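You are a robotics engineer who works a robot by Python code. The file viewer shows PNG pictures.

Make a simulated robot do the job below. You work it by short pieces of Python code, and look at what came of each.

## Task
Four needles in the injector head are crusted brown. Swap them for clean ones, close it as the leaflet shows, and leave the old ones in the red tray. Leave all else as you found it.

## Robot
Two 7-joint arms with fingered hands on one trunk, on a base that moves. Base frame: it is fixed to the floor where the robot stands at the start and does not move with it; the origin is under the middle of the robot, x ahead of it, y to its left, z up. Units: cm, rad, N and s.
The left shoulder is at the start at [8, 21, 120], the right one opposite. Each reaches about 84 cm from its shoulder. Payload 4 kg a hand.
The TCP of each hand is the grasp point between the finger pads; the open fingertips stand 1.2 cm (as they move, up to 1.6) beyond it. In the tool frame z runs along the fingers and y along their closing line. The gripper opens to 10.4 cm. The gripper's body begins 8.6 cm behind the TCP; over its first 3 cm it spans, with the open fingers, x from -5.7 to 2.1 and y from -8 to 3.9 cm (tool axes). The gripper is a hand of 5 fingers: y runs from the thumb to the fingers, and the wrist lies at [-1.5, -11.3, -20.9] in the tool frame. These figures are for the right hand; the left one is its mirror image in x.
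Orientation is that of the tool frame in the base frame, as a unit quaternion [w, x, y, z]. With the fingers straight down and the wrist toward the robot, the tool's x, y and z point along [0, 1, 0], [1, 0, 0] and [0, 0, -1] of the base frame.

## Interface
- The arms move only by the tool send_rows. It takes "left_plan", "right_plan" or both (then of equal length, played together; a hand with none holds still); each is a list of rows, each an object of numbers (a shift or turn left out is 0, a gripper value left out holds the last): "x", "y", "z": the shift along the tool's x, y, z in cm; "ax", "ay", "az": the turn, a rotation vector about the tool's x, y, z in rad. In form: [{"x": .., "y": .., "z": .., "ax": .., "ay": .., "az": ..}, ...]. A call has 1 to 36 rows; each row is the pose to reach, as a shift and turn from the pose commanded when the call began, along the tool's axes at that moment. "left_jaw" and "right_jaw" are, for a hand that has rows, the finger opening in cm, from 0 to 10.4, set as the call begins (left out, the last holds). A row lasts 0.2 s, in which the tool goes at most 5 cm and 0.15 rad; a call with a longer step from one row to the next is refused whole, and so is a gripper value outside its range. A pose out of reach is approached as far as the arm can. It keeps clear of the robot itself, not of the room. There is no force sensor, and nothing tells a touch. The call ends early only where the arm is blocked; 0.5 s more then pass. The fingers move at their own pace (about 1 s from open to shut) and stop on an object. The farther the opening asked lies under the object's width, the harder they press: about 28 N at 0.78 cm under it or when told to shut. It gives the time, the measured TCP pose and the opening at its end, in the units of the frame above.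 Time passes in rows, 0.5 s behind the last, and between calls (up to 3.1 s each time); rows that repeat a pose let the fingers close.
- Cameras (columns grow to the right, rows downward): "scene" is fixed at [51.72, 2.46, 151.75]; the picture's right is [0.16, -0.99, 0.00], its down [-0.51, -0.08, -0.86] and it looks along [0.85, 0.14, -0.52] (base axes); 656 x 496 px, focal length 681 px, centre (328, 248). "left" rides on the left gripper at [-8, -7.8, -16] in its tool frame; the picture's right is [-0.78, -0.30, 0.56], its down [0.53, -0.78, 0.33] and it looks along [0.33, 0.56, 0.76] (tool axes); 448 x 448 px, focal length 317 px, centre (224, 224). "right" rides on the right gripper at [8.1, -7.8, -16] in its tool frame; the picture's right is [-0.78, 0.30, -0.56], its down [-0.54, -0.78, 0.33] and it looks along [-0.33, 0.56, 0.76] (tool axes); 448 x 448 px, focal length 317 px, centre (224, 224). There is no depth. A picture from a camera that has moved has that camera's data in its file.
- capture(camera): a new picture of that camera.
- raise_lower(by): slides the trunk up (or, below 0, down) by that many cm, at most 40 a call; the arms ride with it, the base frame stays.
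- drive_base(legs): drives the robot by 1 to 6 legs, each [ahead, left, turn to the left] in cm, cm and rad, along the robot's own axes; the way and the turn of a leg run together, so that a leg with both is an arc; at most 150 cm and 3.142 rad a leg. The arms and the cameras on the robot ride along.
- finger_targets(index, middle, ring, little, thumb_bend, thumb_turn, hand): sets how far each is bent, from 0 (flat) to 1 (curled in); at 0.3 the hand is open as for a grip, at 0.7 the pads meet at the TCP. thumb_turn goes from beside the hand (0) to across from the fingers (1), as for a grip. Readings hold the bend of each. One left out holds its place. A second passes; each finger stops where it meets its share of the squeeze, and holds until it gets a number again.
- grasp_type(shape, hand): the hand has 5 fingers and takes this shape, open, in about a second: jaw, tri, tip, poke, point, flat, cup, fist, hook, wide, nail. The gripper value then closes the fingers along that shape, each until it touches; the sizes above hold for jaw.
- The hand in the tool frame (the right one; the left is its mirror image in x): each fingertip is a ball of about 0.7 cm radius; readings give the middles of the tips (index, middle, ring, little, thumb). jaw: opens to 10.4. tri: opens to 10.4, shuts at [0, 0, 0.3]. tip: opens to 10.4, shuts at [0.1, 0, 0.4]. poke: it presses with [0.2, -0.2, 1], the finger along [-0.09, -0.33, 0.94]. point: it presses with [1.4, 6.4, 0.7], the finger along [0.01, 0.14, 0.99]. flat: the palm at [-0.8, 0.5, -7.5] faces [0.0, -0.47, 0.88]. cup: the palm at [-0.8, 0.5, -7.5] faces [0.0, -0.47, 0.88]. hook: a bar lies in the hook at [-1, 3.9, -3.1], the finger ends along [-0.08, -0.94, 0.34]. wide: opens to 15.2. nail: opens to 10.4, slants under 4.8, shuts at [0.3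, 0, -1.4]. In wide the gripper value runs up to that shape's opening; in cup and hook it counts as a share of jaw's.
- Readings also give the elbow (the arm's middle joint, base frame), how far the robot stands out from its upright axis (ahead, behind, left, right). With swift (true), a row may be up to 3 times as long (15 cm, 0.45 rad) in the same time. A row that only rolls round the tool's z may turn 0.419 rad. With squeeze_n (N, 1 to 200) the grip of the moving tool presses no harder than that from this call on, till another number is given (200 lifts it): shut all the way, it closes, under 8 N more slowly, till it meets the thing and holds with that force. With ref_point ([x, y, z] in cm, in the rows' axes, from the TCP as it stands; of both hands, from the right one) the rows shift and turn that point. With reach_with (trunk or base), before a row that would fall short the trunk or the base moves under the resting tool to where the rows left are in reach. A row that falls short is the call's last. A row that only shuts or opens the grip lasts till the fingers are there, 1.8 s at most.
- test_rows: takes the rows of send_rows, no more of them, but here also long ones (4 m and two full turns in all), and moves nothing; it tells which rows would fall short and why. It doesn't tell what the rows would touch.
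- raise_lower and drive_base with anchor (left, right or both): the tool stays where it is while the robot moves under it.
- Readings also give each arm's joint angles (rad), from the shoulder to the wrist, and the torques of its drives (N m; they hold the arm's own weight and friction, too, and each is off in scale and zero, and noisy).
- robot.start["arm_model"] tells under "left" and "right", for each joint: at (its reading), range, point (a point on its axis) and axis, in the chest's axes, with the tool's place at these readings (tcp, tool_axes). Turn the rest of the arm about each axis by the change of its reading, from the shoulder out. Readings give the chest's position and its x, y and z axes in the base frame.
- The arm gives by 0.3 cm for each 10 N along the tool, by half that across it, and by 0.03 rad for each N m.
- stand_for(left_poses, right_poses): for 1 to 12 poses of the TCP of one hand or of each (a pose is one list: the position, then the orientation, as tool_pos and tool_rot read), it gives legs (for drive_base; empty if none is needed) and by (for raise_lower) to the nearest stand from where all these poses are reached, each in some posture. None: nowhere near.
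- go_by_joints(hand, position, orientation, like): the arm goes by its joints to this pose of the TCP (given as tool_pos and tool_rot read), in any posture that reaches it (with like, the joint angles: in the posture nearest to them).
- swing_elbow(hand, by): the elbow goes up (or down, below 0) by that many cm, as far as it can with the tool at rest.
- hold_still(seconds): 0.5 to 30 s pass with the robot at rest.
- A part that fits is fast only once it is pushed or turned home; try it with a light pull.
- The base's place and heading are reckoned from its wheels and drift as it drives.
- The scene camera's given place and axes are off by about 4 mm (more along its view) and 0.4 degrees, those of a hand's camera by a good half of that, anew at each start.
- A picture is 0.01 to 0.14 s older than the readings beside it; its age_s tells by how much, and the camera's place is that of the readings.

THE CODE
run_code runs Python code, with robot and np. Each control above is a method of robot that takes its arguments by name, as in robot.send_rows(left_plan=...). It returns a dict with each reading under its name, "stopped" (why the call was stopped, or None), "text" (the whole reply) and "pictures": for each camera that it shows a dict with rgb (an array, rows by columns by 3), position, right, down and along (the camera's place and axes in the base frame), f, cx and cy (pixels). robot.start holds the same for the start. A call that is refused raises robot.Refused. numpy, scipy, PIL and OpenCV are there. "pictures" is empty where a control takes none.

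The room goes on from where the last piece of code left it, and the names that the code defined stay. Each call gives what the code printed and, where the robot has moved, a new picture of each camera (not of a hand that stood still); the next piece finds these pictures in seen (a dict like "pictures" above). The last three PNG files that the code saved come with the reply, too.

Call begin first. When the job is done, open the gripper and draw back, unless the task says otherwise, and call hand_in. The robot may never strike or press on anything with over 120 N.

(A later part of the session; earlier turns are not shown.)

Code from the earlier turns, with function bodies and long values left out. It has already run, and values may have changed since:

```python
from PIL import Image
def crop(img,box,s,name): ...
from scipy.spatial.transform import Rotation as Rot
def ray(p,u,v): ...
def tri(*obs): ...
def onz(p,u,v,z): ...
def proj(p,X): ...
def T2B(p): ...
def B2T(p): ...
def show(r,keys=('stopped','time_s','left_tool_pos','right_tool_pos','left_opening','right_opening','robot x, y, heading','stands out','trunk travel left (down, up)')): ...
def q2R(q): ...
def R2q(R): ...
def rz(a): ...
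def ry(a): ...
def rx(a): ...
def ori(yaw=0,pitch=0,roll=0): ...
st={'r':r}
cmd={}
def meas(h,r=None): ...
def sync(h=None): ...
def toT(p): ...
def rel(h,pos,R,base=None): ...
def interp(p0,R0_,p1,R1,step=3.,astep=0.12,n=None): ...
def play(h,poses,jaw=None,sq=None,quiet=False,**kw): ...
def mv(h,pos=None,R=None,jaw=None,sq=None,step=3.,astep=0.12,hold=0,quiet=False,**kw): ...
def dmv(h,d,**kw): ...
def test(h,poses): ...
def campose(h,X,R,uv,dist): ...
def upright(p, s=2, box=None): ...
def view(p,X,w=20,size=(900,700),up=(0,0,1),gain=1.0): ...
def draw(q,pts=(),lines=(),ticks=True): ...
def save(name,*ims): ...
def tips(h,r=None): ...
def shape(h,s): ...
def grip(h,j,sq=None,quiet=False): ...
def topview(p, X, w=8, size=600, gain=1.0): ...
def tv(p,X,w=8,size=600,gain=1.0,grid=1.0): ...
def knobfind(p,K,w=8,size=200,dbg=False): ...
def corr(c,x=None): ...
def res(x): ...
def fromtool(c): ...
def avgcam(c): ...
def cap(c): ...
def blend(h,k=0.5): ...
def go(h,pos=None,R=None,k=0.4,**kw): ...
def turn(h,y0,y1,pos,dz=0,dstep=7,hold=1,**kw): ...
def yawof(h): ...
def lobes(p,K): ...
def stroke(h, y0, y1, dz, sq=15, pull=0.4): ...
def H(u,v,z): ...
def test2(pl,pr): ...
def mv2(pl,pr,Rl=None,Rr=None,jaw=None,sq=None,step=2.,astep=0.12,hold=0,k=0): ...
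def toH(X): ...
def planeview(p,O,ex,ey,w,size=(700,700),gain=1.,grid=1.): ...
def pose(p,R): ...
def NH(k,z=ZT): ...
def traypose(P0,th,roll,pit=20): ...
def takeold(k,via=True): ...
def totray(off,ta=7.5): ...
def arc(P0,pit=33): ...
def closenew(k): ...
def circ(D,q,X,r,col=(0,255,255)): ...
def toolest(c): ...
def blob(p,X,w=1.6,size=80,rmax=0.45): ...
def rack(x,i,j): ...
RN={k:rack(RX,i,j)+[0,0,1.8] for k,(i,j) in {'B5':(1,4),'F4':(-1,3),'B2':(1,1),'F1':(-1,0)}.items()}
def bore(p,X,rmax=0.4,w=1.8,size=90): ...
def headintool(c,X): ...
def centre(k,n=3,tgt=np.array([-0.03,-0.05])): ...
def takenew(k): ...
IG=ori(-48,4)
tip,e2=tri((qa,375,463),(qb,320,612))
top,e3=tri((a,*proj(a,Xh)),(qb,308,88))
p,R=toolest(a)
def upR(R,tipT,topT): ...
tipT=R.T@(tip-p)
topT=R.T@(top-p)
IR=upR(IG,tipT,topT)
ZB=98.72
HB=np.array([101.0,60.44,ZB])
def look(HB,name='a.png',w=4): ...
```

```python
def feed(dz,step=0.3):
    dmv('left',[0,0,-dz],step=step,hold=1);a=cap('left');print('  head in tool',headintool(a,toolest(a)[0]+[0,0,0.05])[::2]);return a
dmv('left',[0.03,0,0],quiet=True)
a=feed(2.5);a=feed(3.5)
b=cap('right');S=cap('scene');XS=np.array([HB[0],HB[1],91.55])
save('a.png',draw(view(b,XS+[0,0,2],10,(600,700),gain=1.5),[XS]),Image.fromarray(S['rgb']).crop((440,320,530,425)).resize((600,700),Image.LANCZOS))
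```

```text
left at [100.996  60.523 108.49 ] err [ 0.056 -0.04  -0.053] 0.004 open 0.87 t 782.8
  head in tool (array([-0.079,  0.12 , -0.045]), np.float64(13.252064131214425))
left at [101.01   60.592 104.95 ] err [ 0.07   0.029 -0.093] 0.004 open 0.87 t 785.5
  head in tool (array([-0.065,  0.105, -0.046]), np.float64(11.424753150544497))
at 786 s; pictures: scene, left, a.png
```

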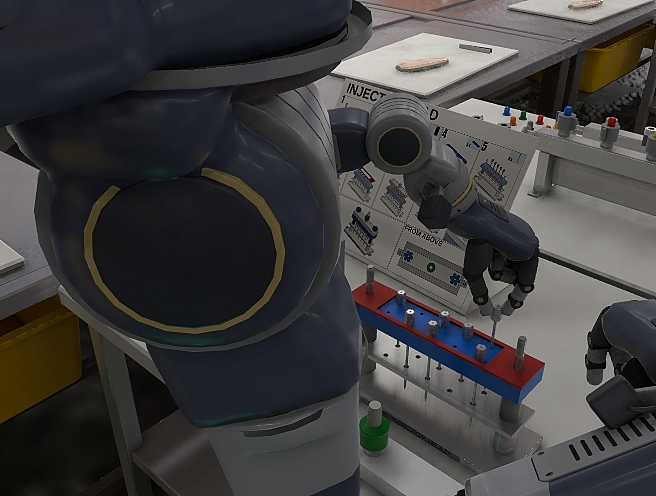

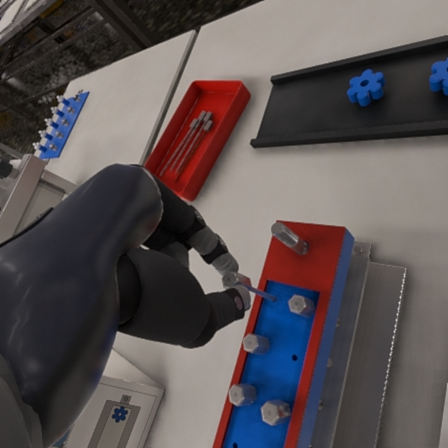

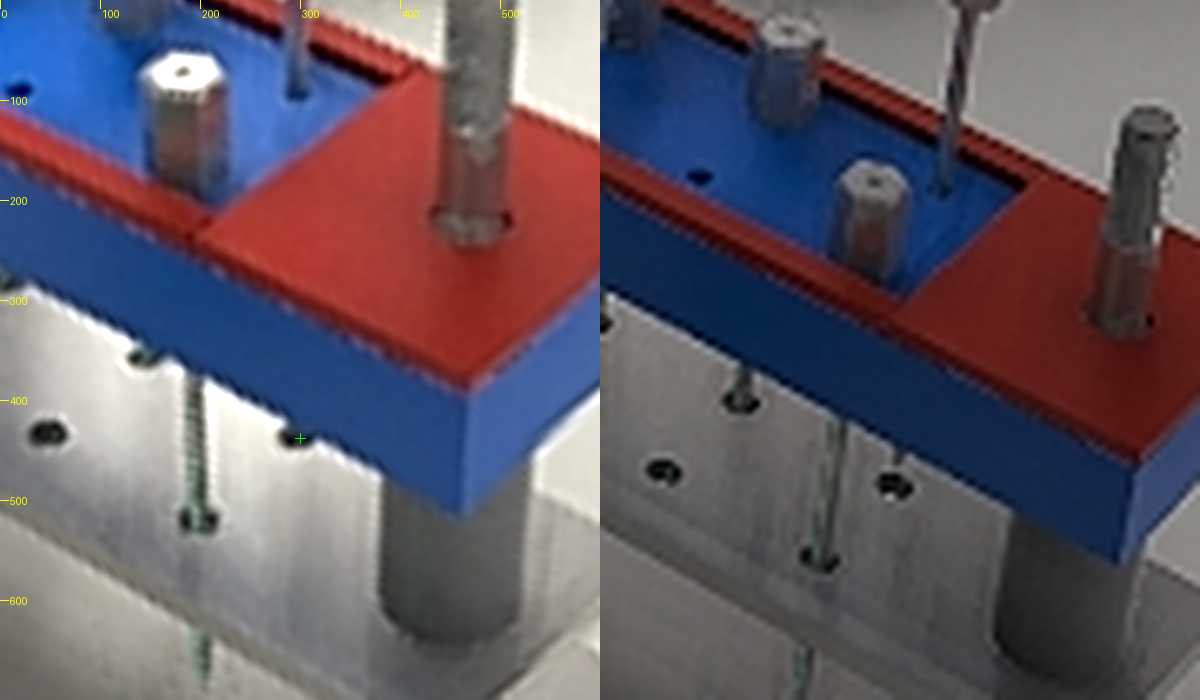

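```python
a=feed(1.4,0.2)
e=meas('left')[0][2]-cmd['left'][0][2];t=headintool(a,toolest(a)[0]+[0,0,0.05])[0]
if e<0.2 and np.linalg.norm(t[:2]-[-0.07,0.1])<0.12:
    a=feed(cmd['left'][0][2]-100.55)
    grip('left',2.0);a1_=cap('left')
    dmv('left',[0,0,2.5],step=0.6,quiet=True);dmv('left',[0,0,6],step=1.5);blend('left',0.3)
    b=cap('right');X=NH('B5')
    save('a.png',draw(view(a,X,8,(500,600),gain=1.3)),draw(view(a1_,X,8,(500,600),gain=1.3)),draw(view(b,X+[0,0,-4],14,(600,600),gain=1.4)))
```

```text
left at [100.929  60.658 103.61 ] err [-0.011  0.095 -0.033] 0.002 open 0.87 t 787.4
  head in tool (array([-0.065,  0.105, -0.045]), np.float64(13.662797319986632))
left at [100.984  60.72  100.51 ] err [ 0.044  0.157 -0.04 ] 0.002 open 0.87 t 789.9
  head in tool (array([-0.051,  0.118, -0.045]), np.float64(12.592198251522522))
left at [100.953  60.373 100.55 ] err [ 0.013 -0.19   0.   ] 0.004 open 1.89 t 791.4
left at [100.904  60.641 109.04 ] err [-0.036  0.079 -0.01 ] 0.002 open 1.89 t 794.0
at 794 s; pictures: scene, left, a.png
```

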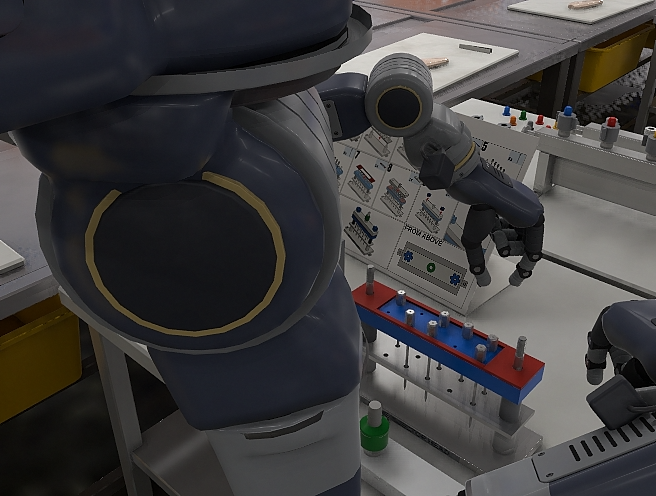

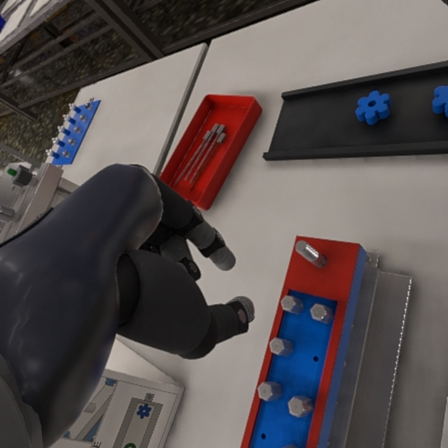

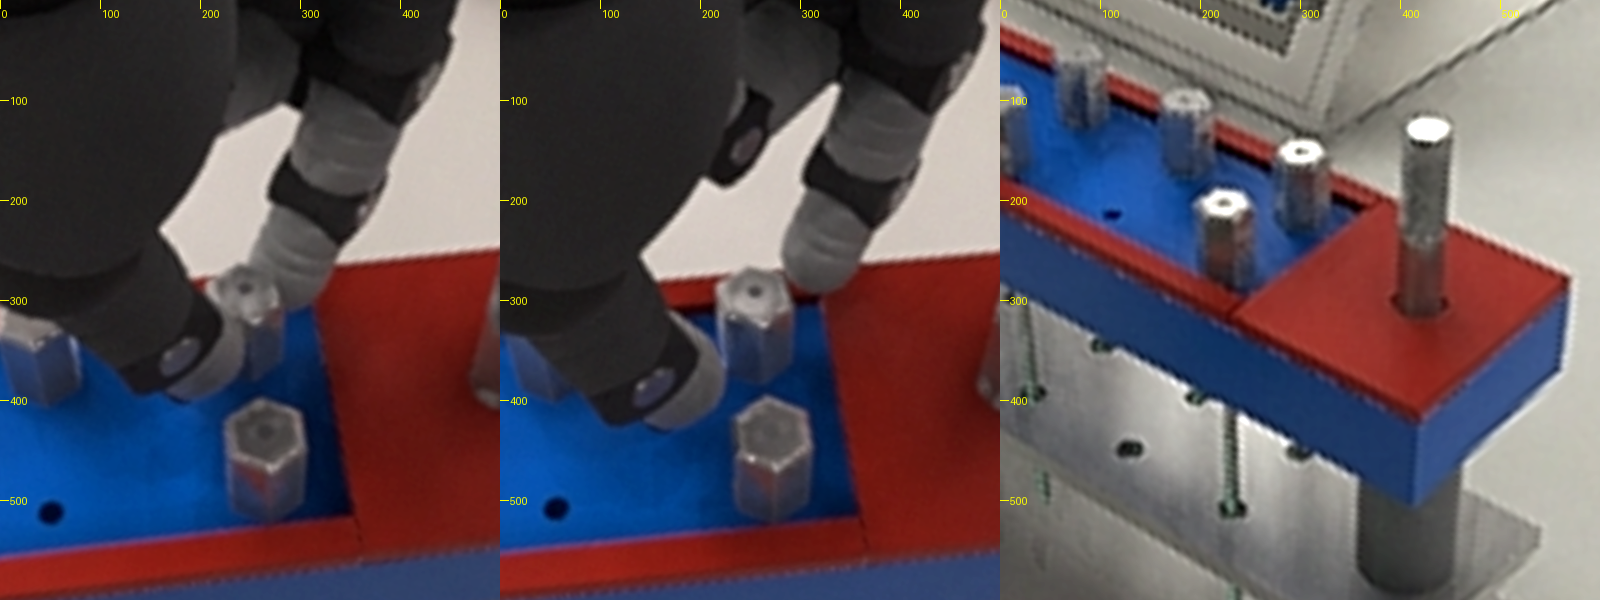

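```python
RG=ori(-28.7,3)
def fetch(k):
    go('left',[103,85,110],ori(-40,3),quiet=True)
    c0,Xh=takenew(k);X=RN[k]
    grip('left',0.3,sq=6);print(tips('left')[[0,4]])
    cs=[c0,cap('left')];print(headintool(cs[-1],X)[::2])
    for dz in (0.5,1.0):
        dmv('left',[0,0,dz],step=0.25,hold=1);cs.append(cap('left'));print(headintool(cs[-1],toolest(cs[-1])[0]+[0,0,0.05])[::2])
    save('b.png',*[draw(view(c,X,7,(400,400),gain=1.3),[toolest(c)[0]]) for c in cs])
fetch('F4')
```

```text
left at [103.63   99.202  98.69 ] err [ 0.037 -0.144  0.015] 0.002 open 2.1 t 800.9
 head in tool [ 0.07  -0.078 -0.058] world off [0. 0. 0.] 17.7
 head in tool [ 0.014 -0.074 -0.133] world off [-0.1  -0.02  0.  ] 18.0
left at [103.571  99.307  98.57 ] err [-0.048 -0.092 -0.107] 0.002 open 0.96 t 802.9
[[-0.16  1.02  0.38]
 [ 0.01 -1.26  0.25]]
(array([ 0.021, -0.09 , -0.122]), np.float64(14.66890522318284))
left at [103.651  99.277  99.22 ] err [ 0.033 -0.122  0.043] 0.005 open 0.8 t 803.7
(array([ 0.051, -0.071, -0.054]), np.float64(14.716134109396986))
left at [103.656  99.413 100.21 ] err [0.038 0.014 0.033] 0.006 open 0.8 t 804.8
(array([ 0.051, -0.071, -0.054]), np.float64(15.35983708258284))
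at 805 s; pictures: scene, left, b.png
```

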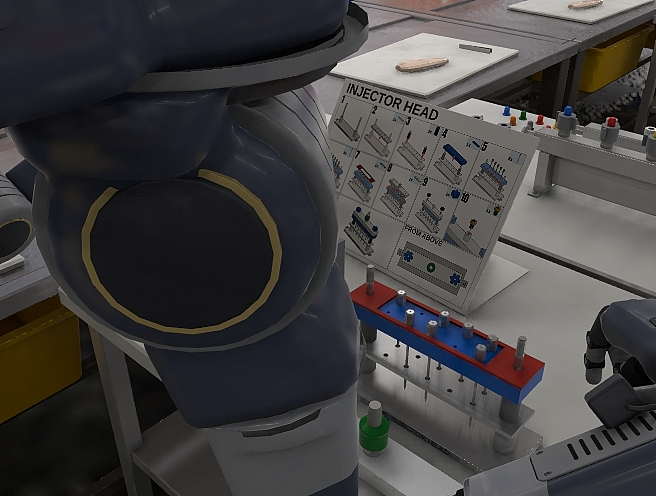

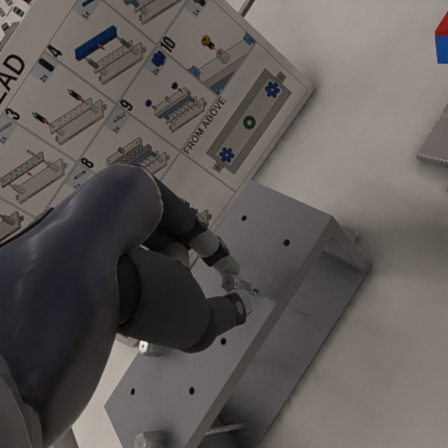

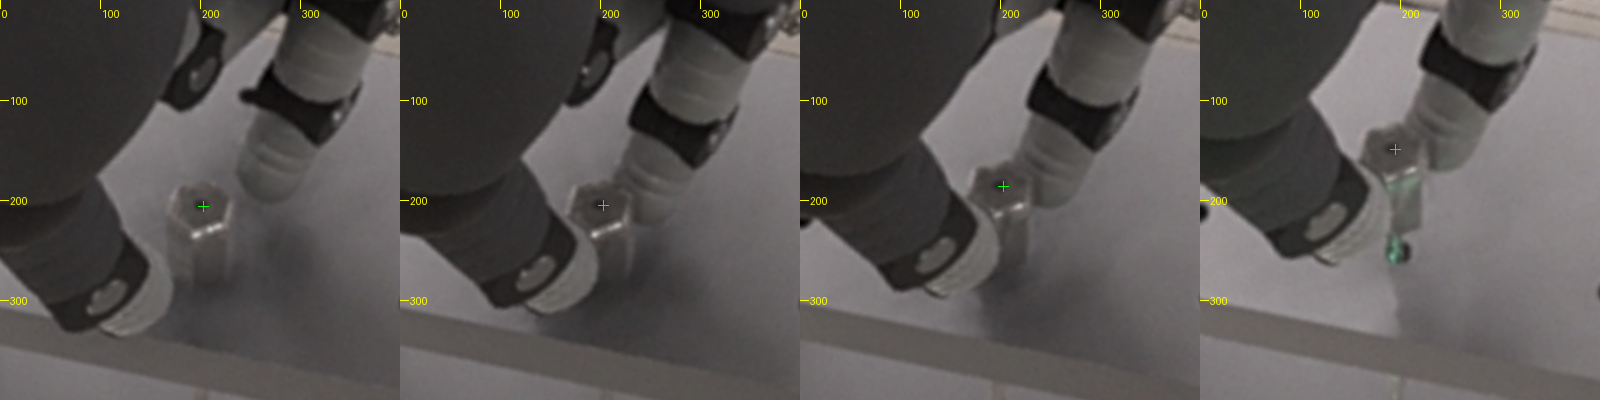

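```python
c=cap('left');t,_,sc=headintool(c,toolest(c)[0]+[0,0,0.05]);print('now',meas('left')[0],cmd['left'][0],st['r']['left_opening'],t,sc)
IG=ori(-48,3)
def carry(k):
    dmv('left',[0,0,5],step=0.5,quiet=True);dmv('left',[0,0,6],step=0.7,hold=1,quiet=True)
    c3=cap('left');print(headintool(c3,toolest(c3)[0]+[0,0,0.05])[::2])
    dmv('left',[0,0,7],step=1.5,quiet=True);blend('left',0.3)
    go('left',NH(k,118),IG,step=2,astep=0.06,hold=1,k=0.3,quiet=True)
    go('left',NH(k,114.6),IG,step=1,hold=1,k=0.3)
    a=cap('left');b=cap('right');X=NH(k,ZB)
    qa=view(a,X+[0,0,4],10,(700,900),gain=1.2);qb=view(b,X+[0,0,8],14,(600,900),gain=1.4)
    save('a.png',draw(qa,[X]),draw(qb,[X]))
    return a,b,qa,qb
if np.linalg.norm(meas('left')[0]-[103.62,99.4,100.18])<0.5 and sc>8:
    a,b,qa,qb=carry('F4')
```

```text
now [103.656  99.413 100.21 ] [103.618  99.398 100.177] 0.8 [ 0.051 -0.071 -0.054] 14.59987403960023
(array([ 0.043, -0.043, -0.052]), np.float64(16.109096861953756))
left at [ 98.357  63.663 114.67 ] err [ 0.137 -0.094  0.07 ] 0.004 open 1.04 t 816.6
at 817 s; pictures: scene, left, a.png
```

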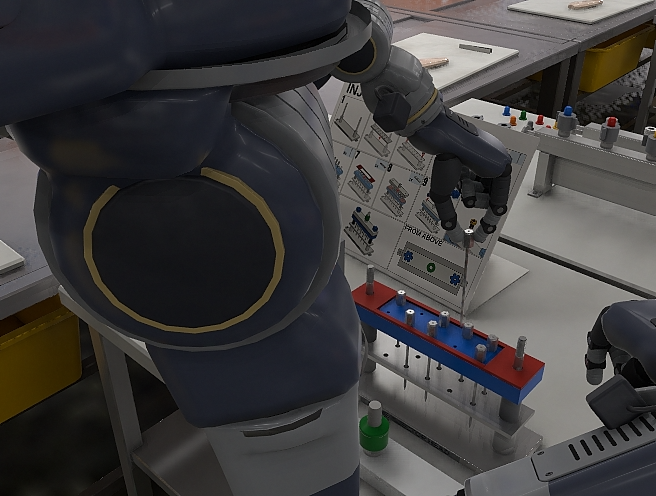

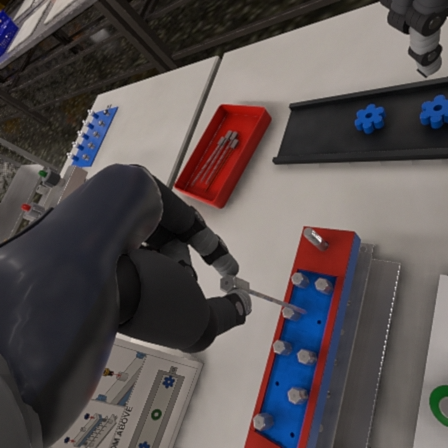

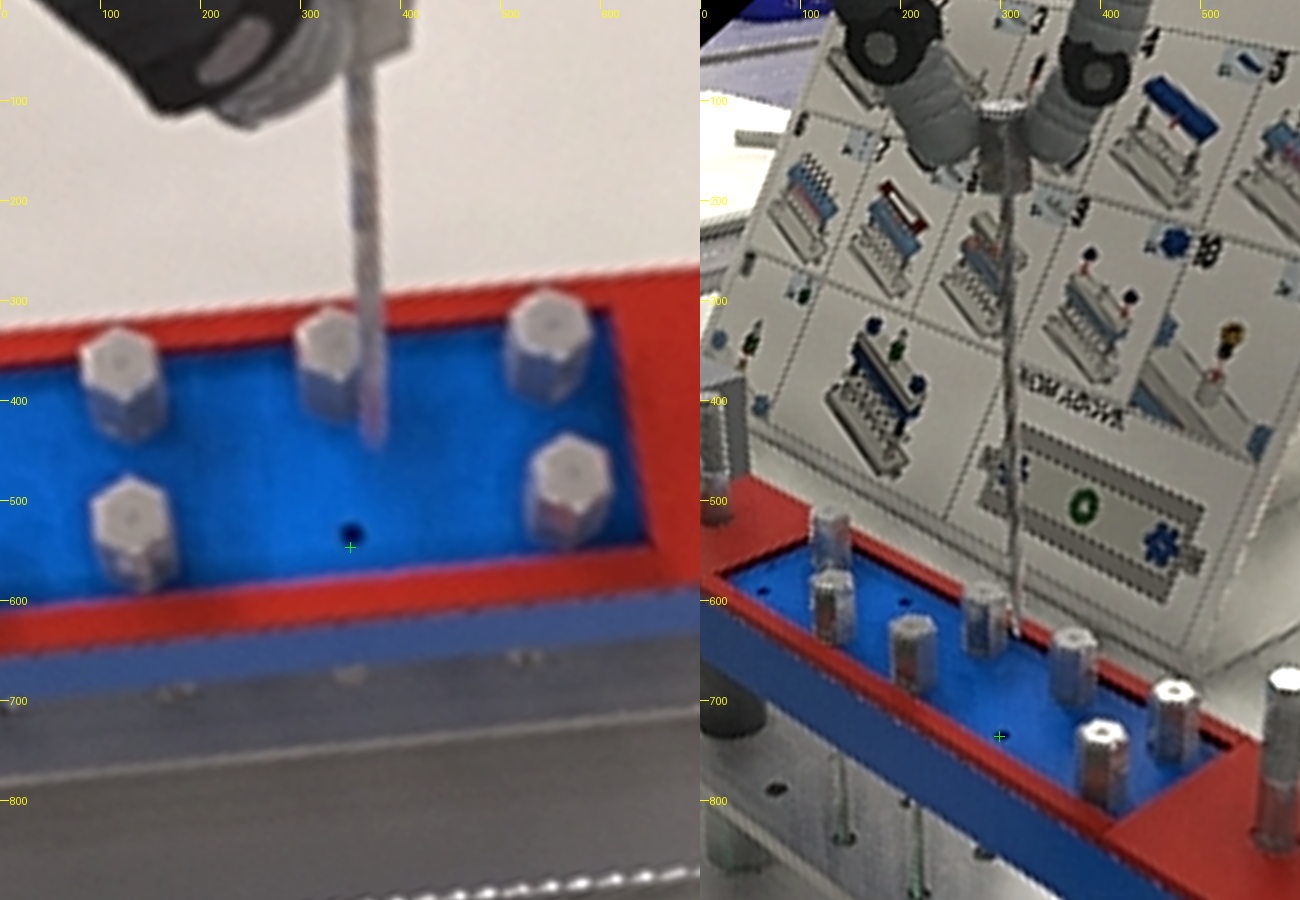

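```python
def measure(tl,tr_,topr,hl,hr):
    global tipT,topT,IR,HB
    hole,e1=tri((qa,*hl),(qb,*hr));tip,e2=tri((qa,*tl),(qb,*tr_))
    t,Xh,sc=headintool(a,toolest(a)[0]+[0,0,0.05]);top,e3=tri((a,*proj(a,Xh)),(qb,*topr))
    print('hole',hole,e1,'tip',tip,e2,'top',top,e3,'len',np.linalg.norm(top-tip),'lean',tip-top)
    p,R=toolest(a);tipT=R.T@(tip-p);topT=R.T@(top-p);print(tipT,topT)
    IR=upR(cmd['left'][1],tipT,topT);HB=(onz(qa,*hl,ZB)+onz(qb,*hr,ZB))/2;print('HB',HB)
measure((374,451),(317,640),(303,107),(351,534),(302,735))
go('left',HB+[0,0,2.4]-IR@tipT,IR,step=0.7,astep=0.02,k=0.3)
go('left',HB+[0,0,0.9]-IR@tipT,IR,step=0.4,astep=0.02,hold=1,k=0.2)
a,b,tp,Xh,qa,qb=look(HB)
```

```text
hole [98.381 63.756 98.715] [0.07, 0.07] tip [ 98.562  63.402 101.621] [0.08, 0.08] top [ 98.362  63.745 114.745] [0.06, 0.06] len 13.130493497694609 lean [  0.2    -0.343 -13.124]
[ 0.05  -0.418 13.096] [ 0.11  -0.072 -0.03 ]
HB [98.37 63.74 98.72]
left at [ 98.266  63.566 114.29 ] err [-0.072 -0.047  0.068] 0.004 open 1.04 t 817.9
left at [ 98.335  63.588 112.68 ] err [-0.003 -0.025 -0.042] 0.004 open 1.04 t 819.1
tip(own) [98.417 63.66  99.651] hole own [98.323 63.685 98.72 ] hole right [98.239 63.72  98.72 ] tip-hole [ 0.094 -0.025  0.931]
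at 819 s; pictures: scene, left, a.png
```

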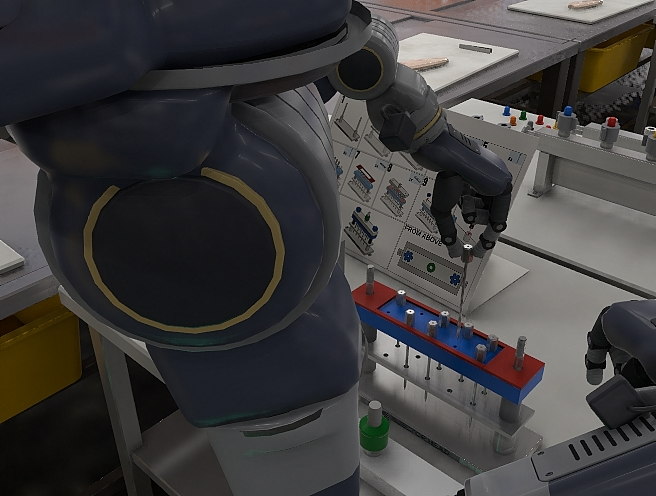

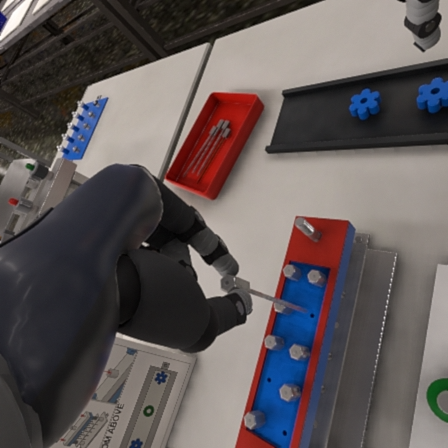

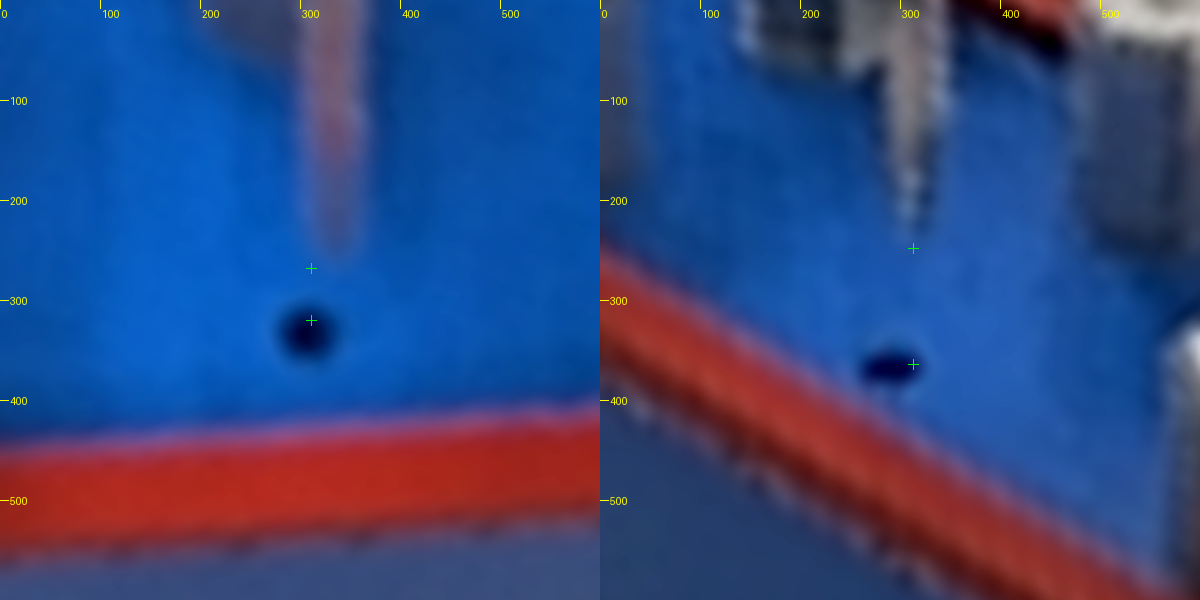

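```python
def off(dxa,dxb,w=4):
    A=np.array([qa['right'][:2],qb['right'][:2]]);d=np.linalg.solve(A,np.array([dxa,dxb])*w/600);print('tip off',d);return np.r_[d,0]
d=off(31,24)
dmv('left',-d+[0,0,-0.5],step=0.3,hold=1)
a,b,tp,Xh,qa,qb=look(HB)
```

```text
tip off [ 0.025 -0.208]
left at [ 98.261  63.84  112.16 ] err [-0.05   0.024 -0.054] 0.004 open 1.04 t 819.8
tip(own) [98.296 64.033 99.13 ] hole own [98.219 63.78  98.72 ] hole right [98.236 63.728 98.72 ] tip-hole [0.077 0.254 0.41 ]
at 820 s; pictures: scene, left, a.png
```

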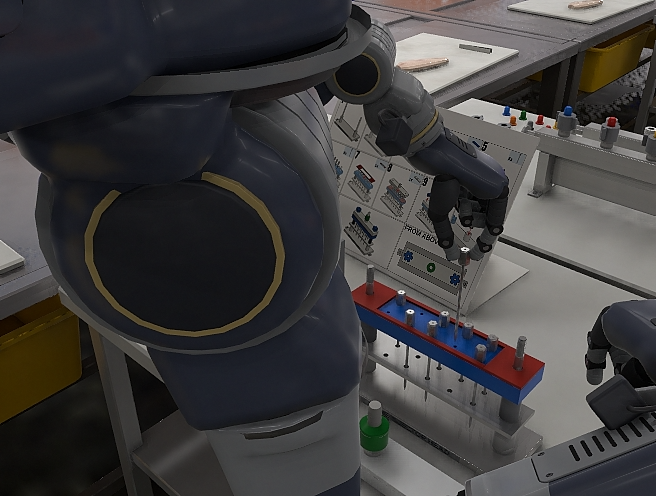

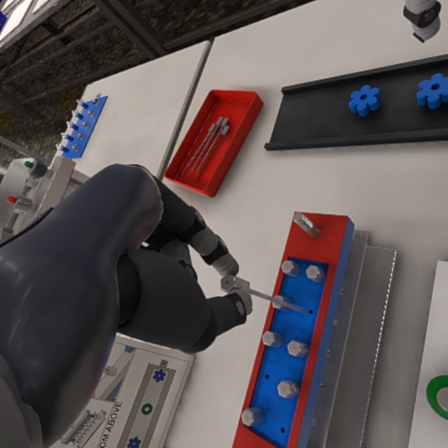

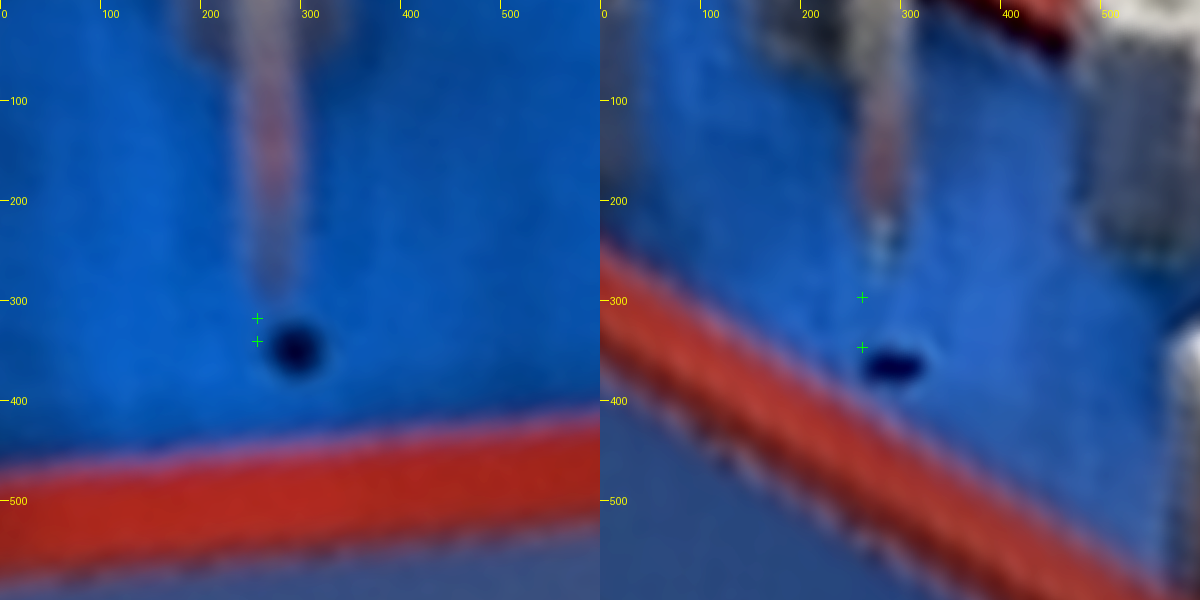

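```python
d=off(-24,-12)
dmv('left',-0.7*d+[0,0,-0.2],step=0.1,hold=4)
a,b,tp,Xh,qa,qb=look(HB)
```

```text
tip off [0.037 0.158]
left at [ 98.293  63.668 112.02 ] err [ 0.007 -0.037  0.006] 0.004 open 1.04 t 821.3
tip(own) [98.351 63.791 98.906] hole own [98.382 63.702 98.72 ] hole right [98.243 63.721 98.72 ] tip-hole [-0.031  0.089  0.186]
at 821 s; pictures: scene, a.png
```

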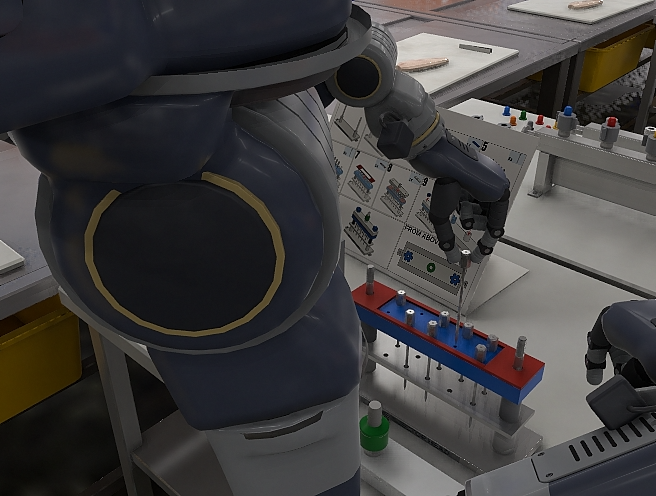

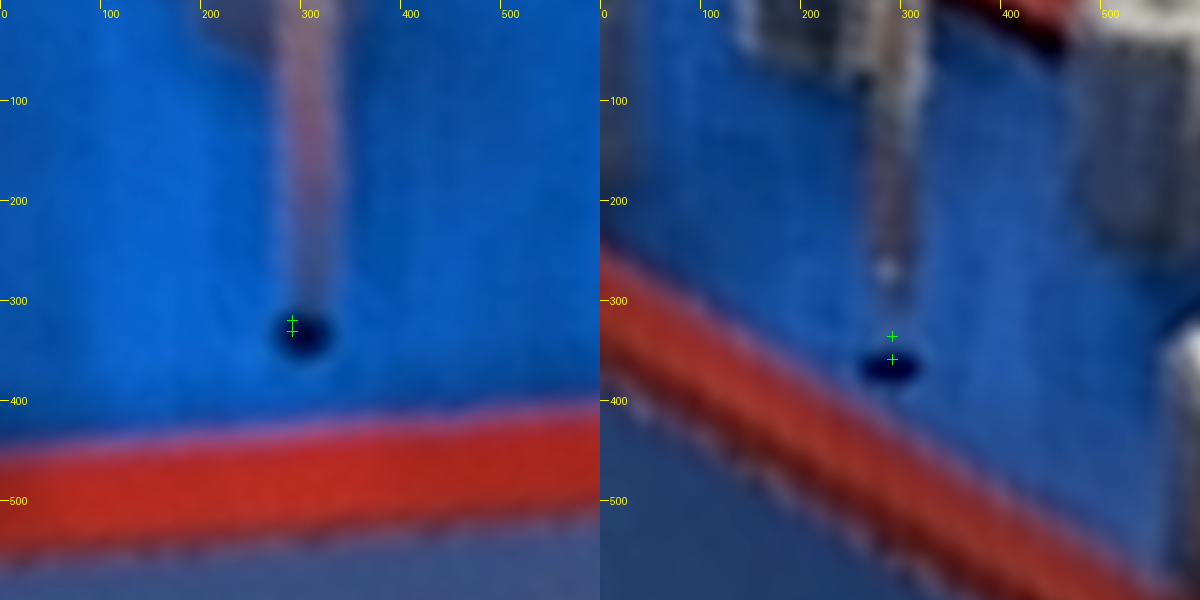

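```python
t0=headintool(a,toolest(a)[0]+[0,0,0.05])[0];print(t0)
dmv('left',[0,0.02,-1.0],step=0.12,hold=2)
a,b,tp,Xh,qa,qb=look(HB,w=5);print(headintool(a,toolest(a)[0]+[0,0,0.05])[::2])
```

```text
[ 0.098 -0.018 -0.05 ]
left at [ 98.231  63.868 111.01 ] err [-0.055  0.142 -0.004] 0.004 open 1.04 t 823.6
tip(own) [98.274 63.875 97.903] hole own None hole right None tip-hole None
(array([ 0.098, -0.018, -0.05 ]), np.float64(16.1902145921854))
at 824 s; pictures: scene, left, a.png
```

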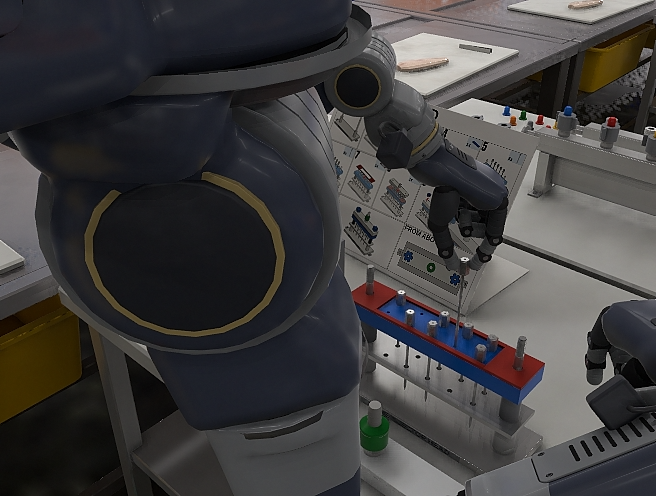

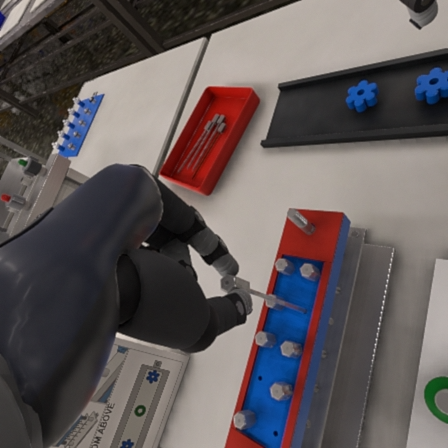

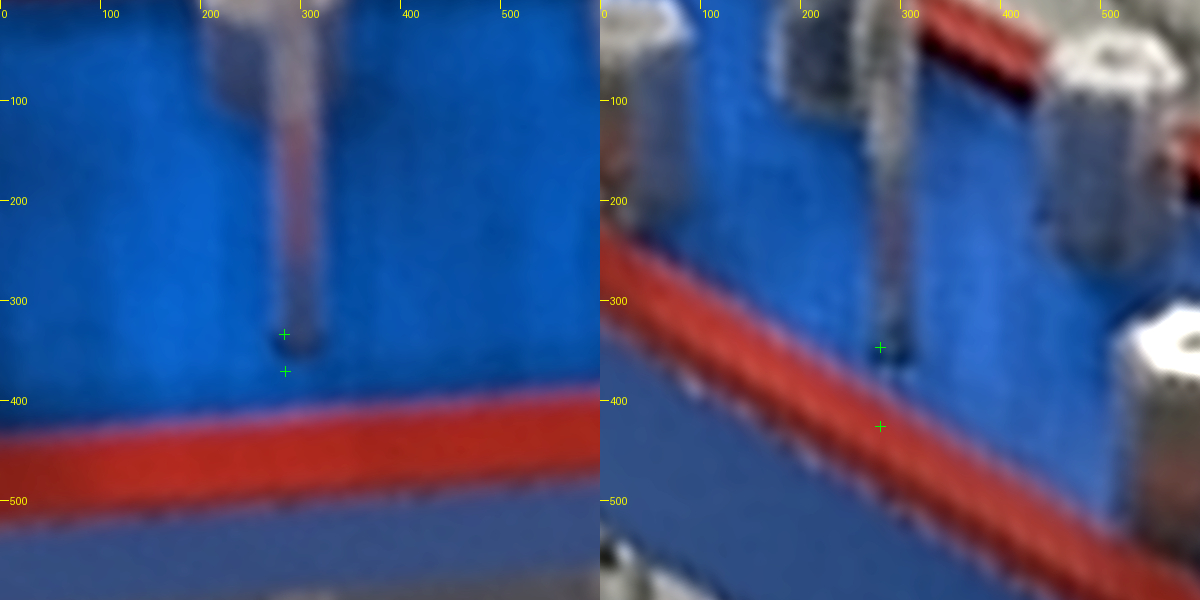

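```python
def feed1():
    a=feed(2.5);a=feed(cmd['left'][0][2]-105.1)
    b=cap('right');S=cap('scene');XS=np.array([HB[0],HB[1],91.55]);uv=proj(S,XS+[0,0,2])
    save('a.png',draw(view(b,XS+[0,0,2],10,(600,700),gain=1.5),[XS]),draw(view(S,XS+[0,0,2],10,(600,700),gain=1.6)))
def feed2(k):
    a=feed(1.4,0.2)
    e=meas('left')[0][2]-cmd['left'][0][2];t=headintool(a,toolest(a)[0]+[0,0,0.05])[0]
    if e<0.2 and np.linalg.norm(t[:2]-t0[:2])<0.14:
        a=feed(cmd['left'][0][2]-100.55)
        grip('left',2.0);a1_=cap('left')
        dmv('left',[0,0,3.2],step=0.6,quiet=True);dmv('left',[0,0,5.5],step=1.5);blend('left',0.3)
        b=cap('right');X=NH(k)
        save('a.png',draw(view(a,X,8,(500,600),gain=1.3)),draw(view(a1_,X,8,(500,600),gain=1.3)),draw(view(b,X+[0,0,-5],16,(600,600),gain=1.4)))
        return True
    print('not through',e,t);return False
dmv('left',[0,-0.06,0],quiet=True)
feed1()
```

```text
left at [ 98.334  63.696 108.62 ] err [0.048 0.031 0.106] 0.004 open 1.04 t 826.2
  head in tool (array([ 0.098, -0.018, -0.05 ]), np.float64(13.693469614740518))
left at [ 98.215  63.676 105.15 ] err [-0.071  0.011  0.05 ] 0.004 open 1.04 t 829.1
  head in tool (array([ 0.098, -0.018, -0.05 ]), np.float64(14.359765892103741))
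at 829 s; pictures: scene, left, a.png
```

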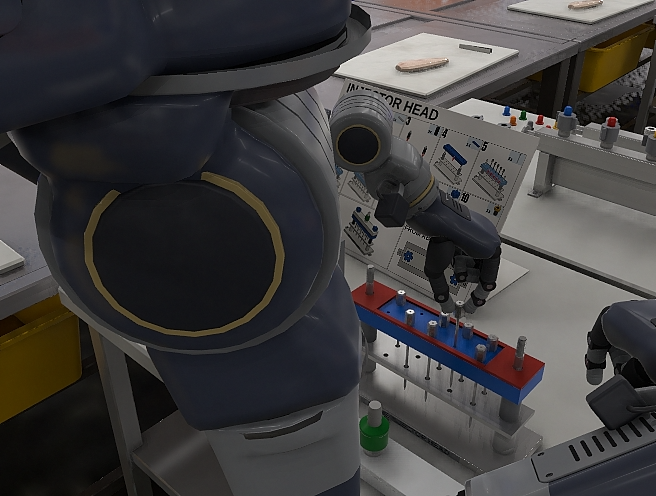

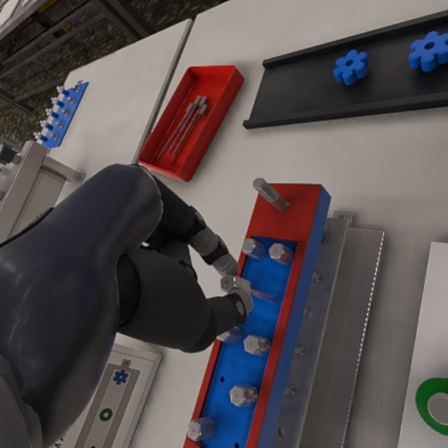

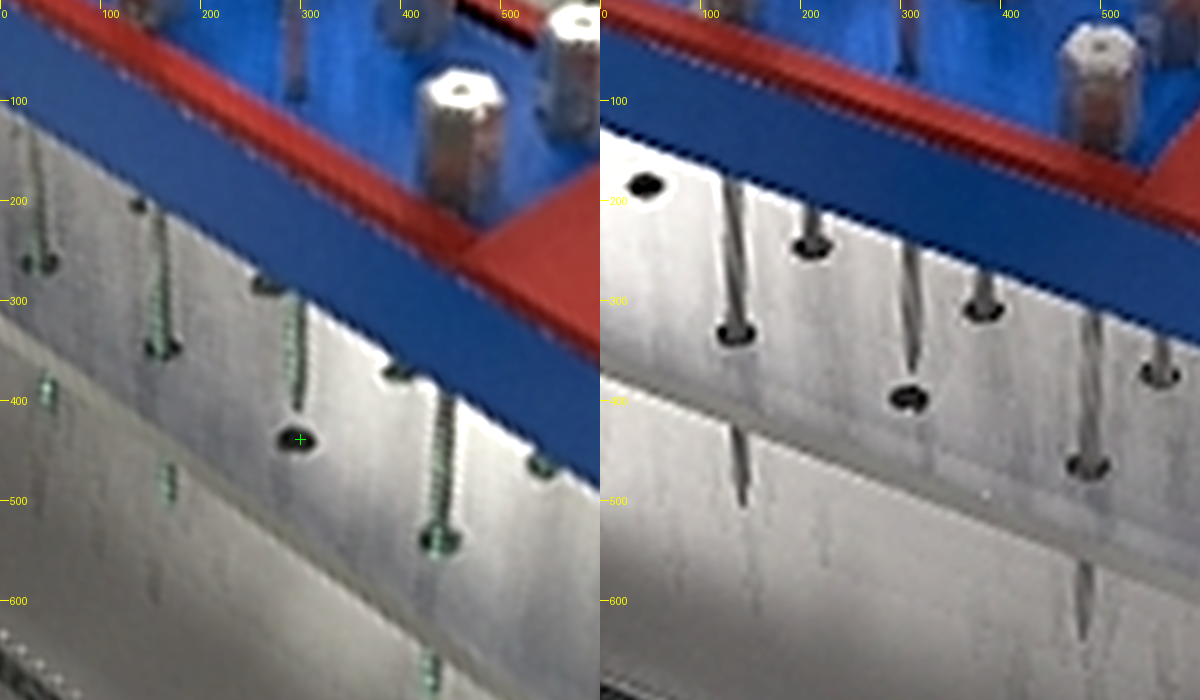

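```python
if feed2('F4'): fetch('B2')
```

```text
left at [ 98.162  63.701 103.63 ] err [-0.124  0.035 -0.07 ] 0.004 open 1.0 t 831.2
  head in tool (array([ 0.155, -0.021, -0.05 ]), np.float64(15.63353459599466))
left at [ 98.215  63.748 100.61 ] err [-0.071  0.083  0.06 ] 0.002 open 1.01 t 833.8
  head in tool (array([ 0.13 ,  0.037, -0.048]), np.float64(21.41794534605747))
left at [ 98.19   63.768 100.61 ] err [-0.096  0.102  0.06 ] 0.002 open 1.85 t 835.3
left at [ 98.362  63.691 109.14 ] err [ 0.076  0.025 -0.11 ] 0.002 open 1.87 t 838.3
left at [107.684 107.563  98.7  ] err [-0.127  0.121  0.025] 0.004 open 2.08 t 846.2
 head in tool [-0.066  0.161  0.015] world off [0. 0. 0.] 14.1
 head in tool [-0.039 -0.118 -0.069] world off [-0.04 -0.1   0.  ] 18.2
left at [107.874 107.318  98.69 ] err [-0.046 -0.043  0.001] 0.003 open 0.97 t 848.1
[[-0.08  1.08  0.41]
 [-0.08 -1.36  0.3 ]]
(array([-0.029, -0.07 , -0.07 ]), np.float64(11.251146973345664))
left at [107.904 107.434  99.24 ] err [-0.016  0.074  0.051] 0.003 open 0.88 t 848.9
(array([-0.046, -0.04 , -0.052]), np.float64(13.200677449513773))
left at [107.982 107.427 100.24 ] err [0.062 0.066 0.051] 0.003 open 0.87 t 850.0
(array([-0.046, -0.04 , -0.052]), np.float64(12.510508152818549))
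at 850 s; pictures: scene, left, a.png, b.png
```

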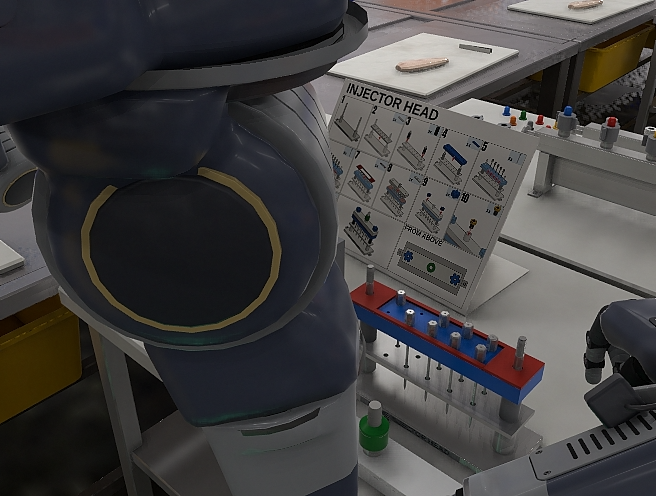

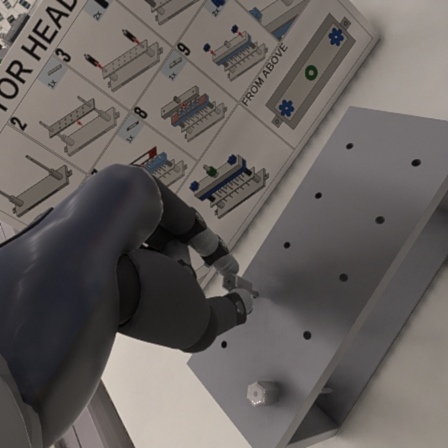

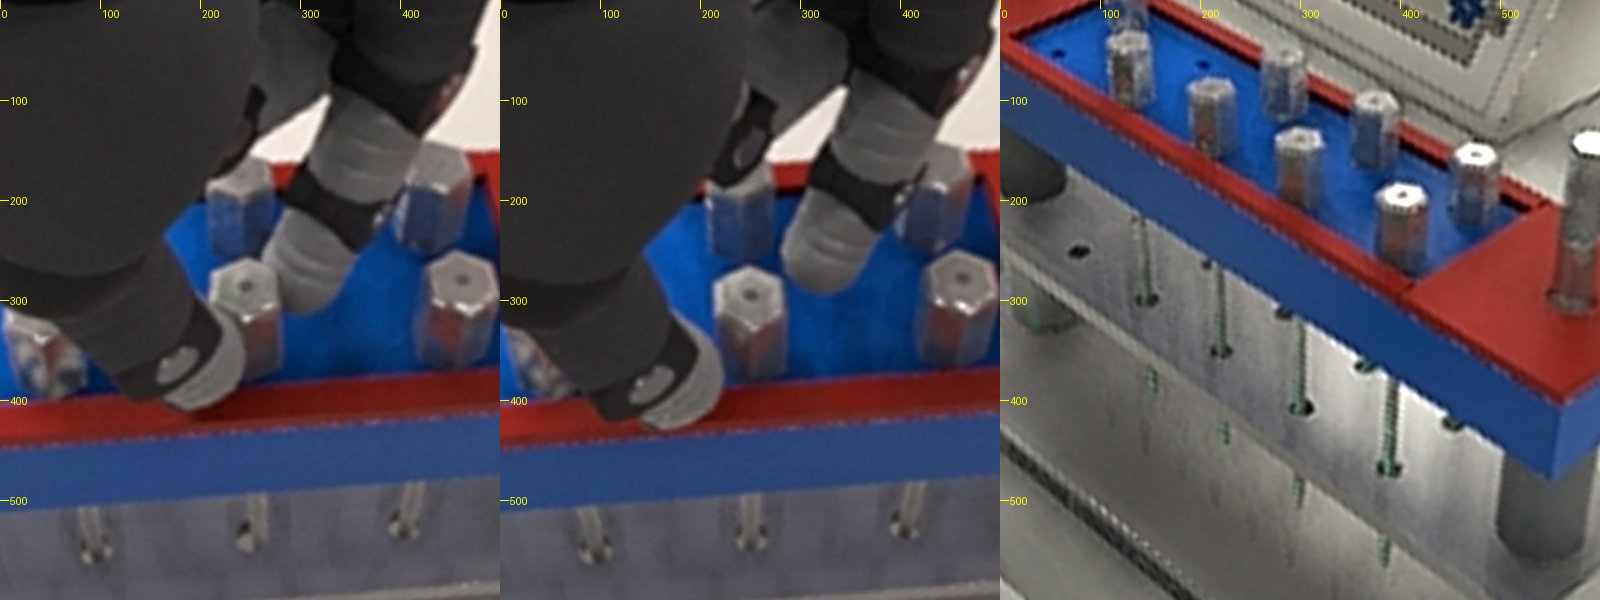

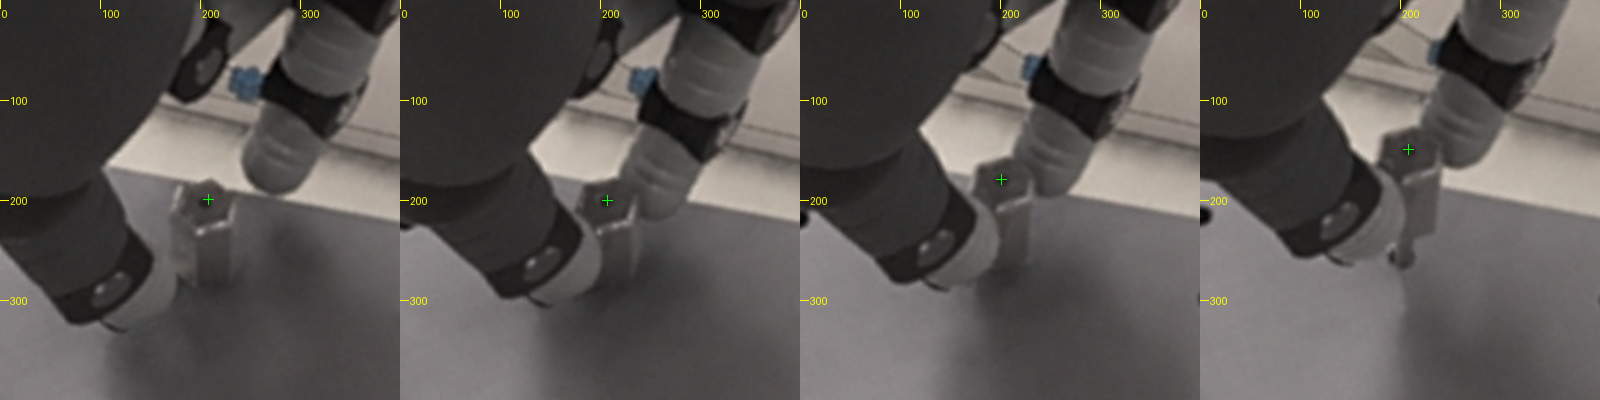

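```python
IG=ori(-48,2)
a,b,qa,qb=carry('B2')
```

```text
(array([-0.021, -0.077, -0.054]), np.float64(13.291515218678882))
left at [100.551  70.563 114.59 ] err [-0.114 -0.051 -0.01 ] 0.004 open 0.8 t 862.0
at 862 s; pictures: scene, left, a.png
```

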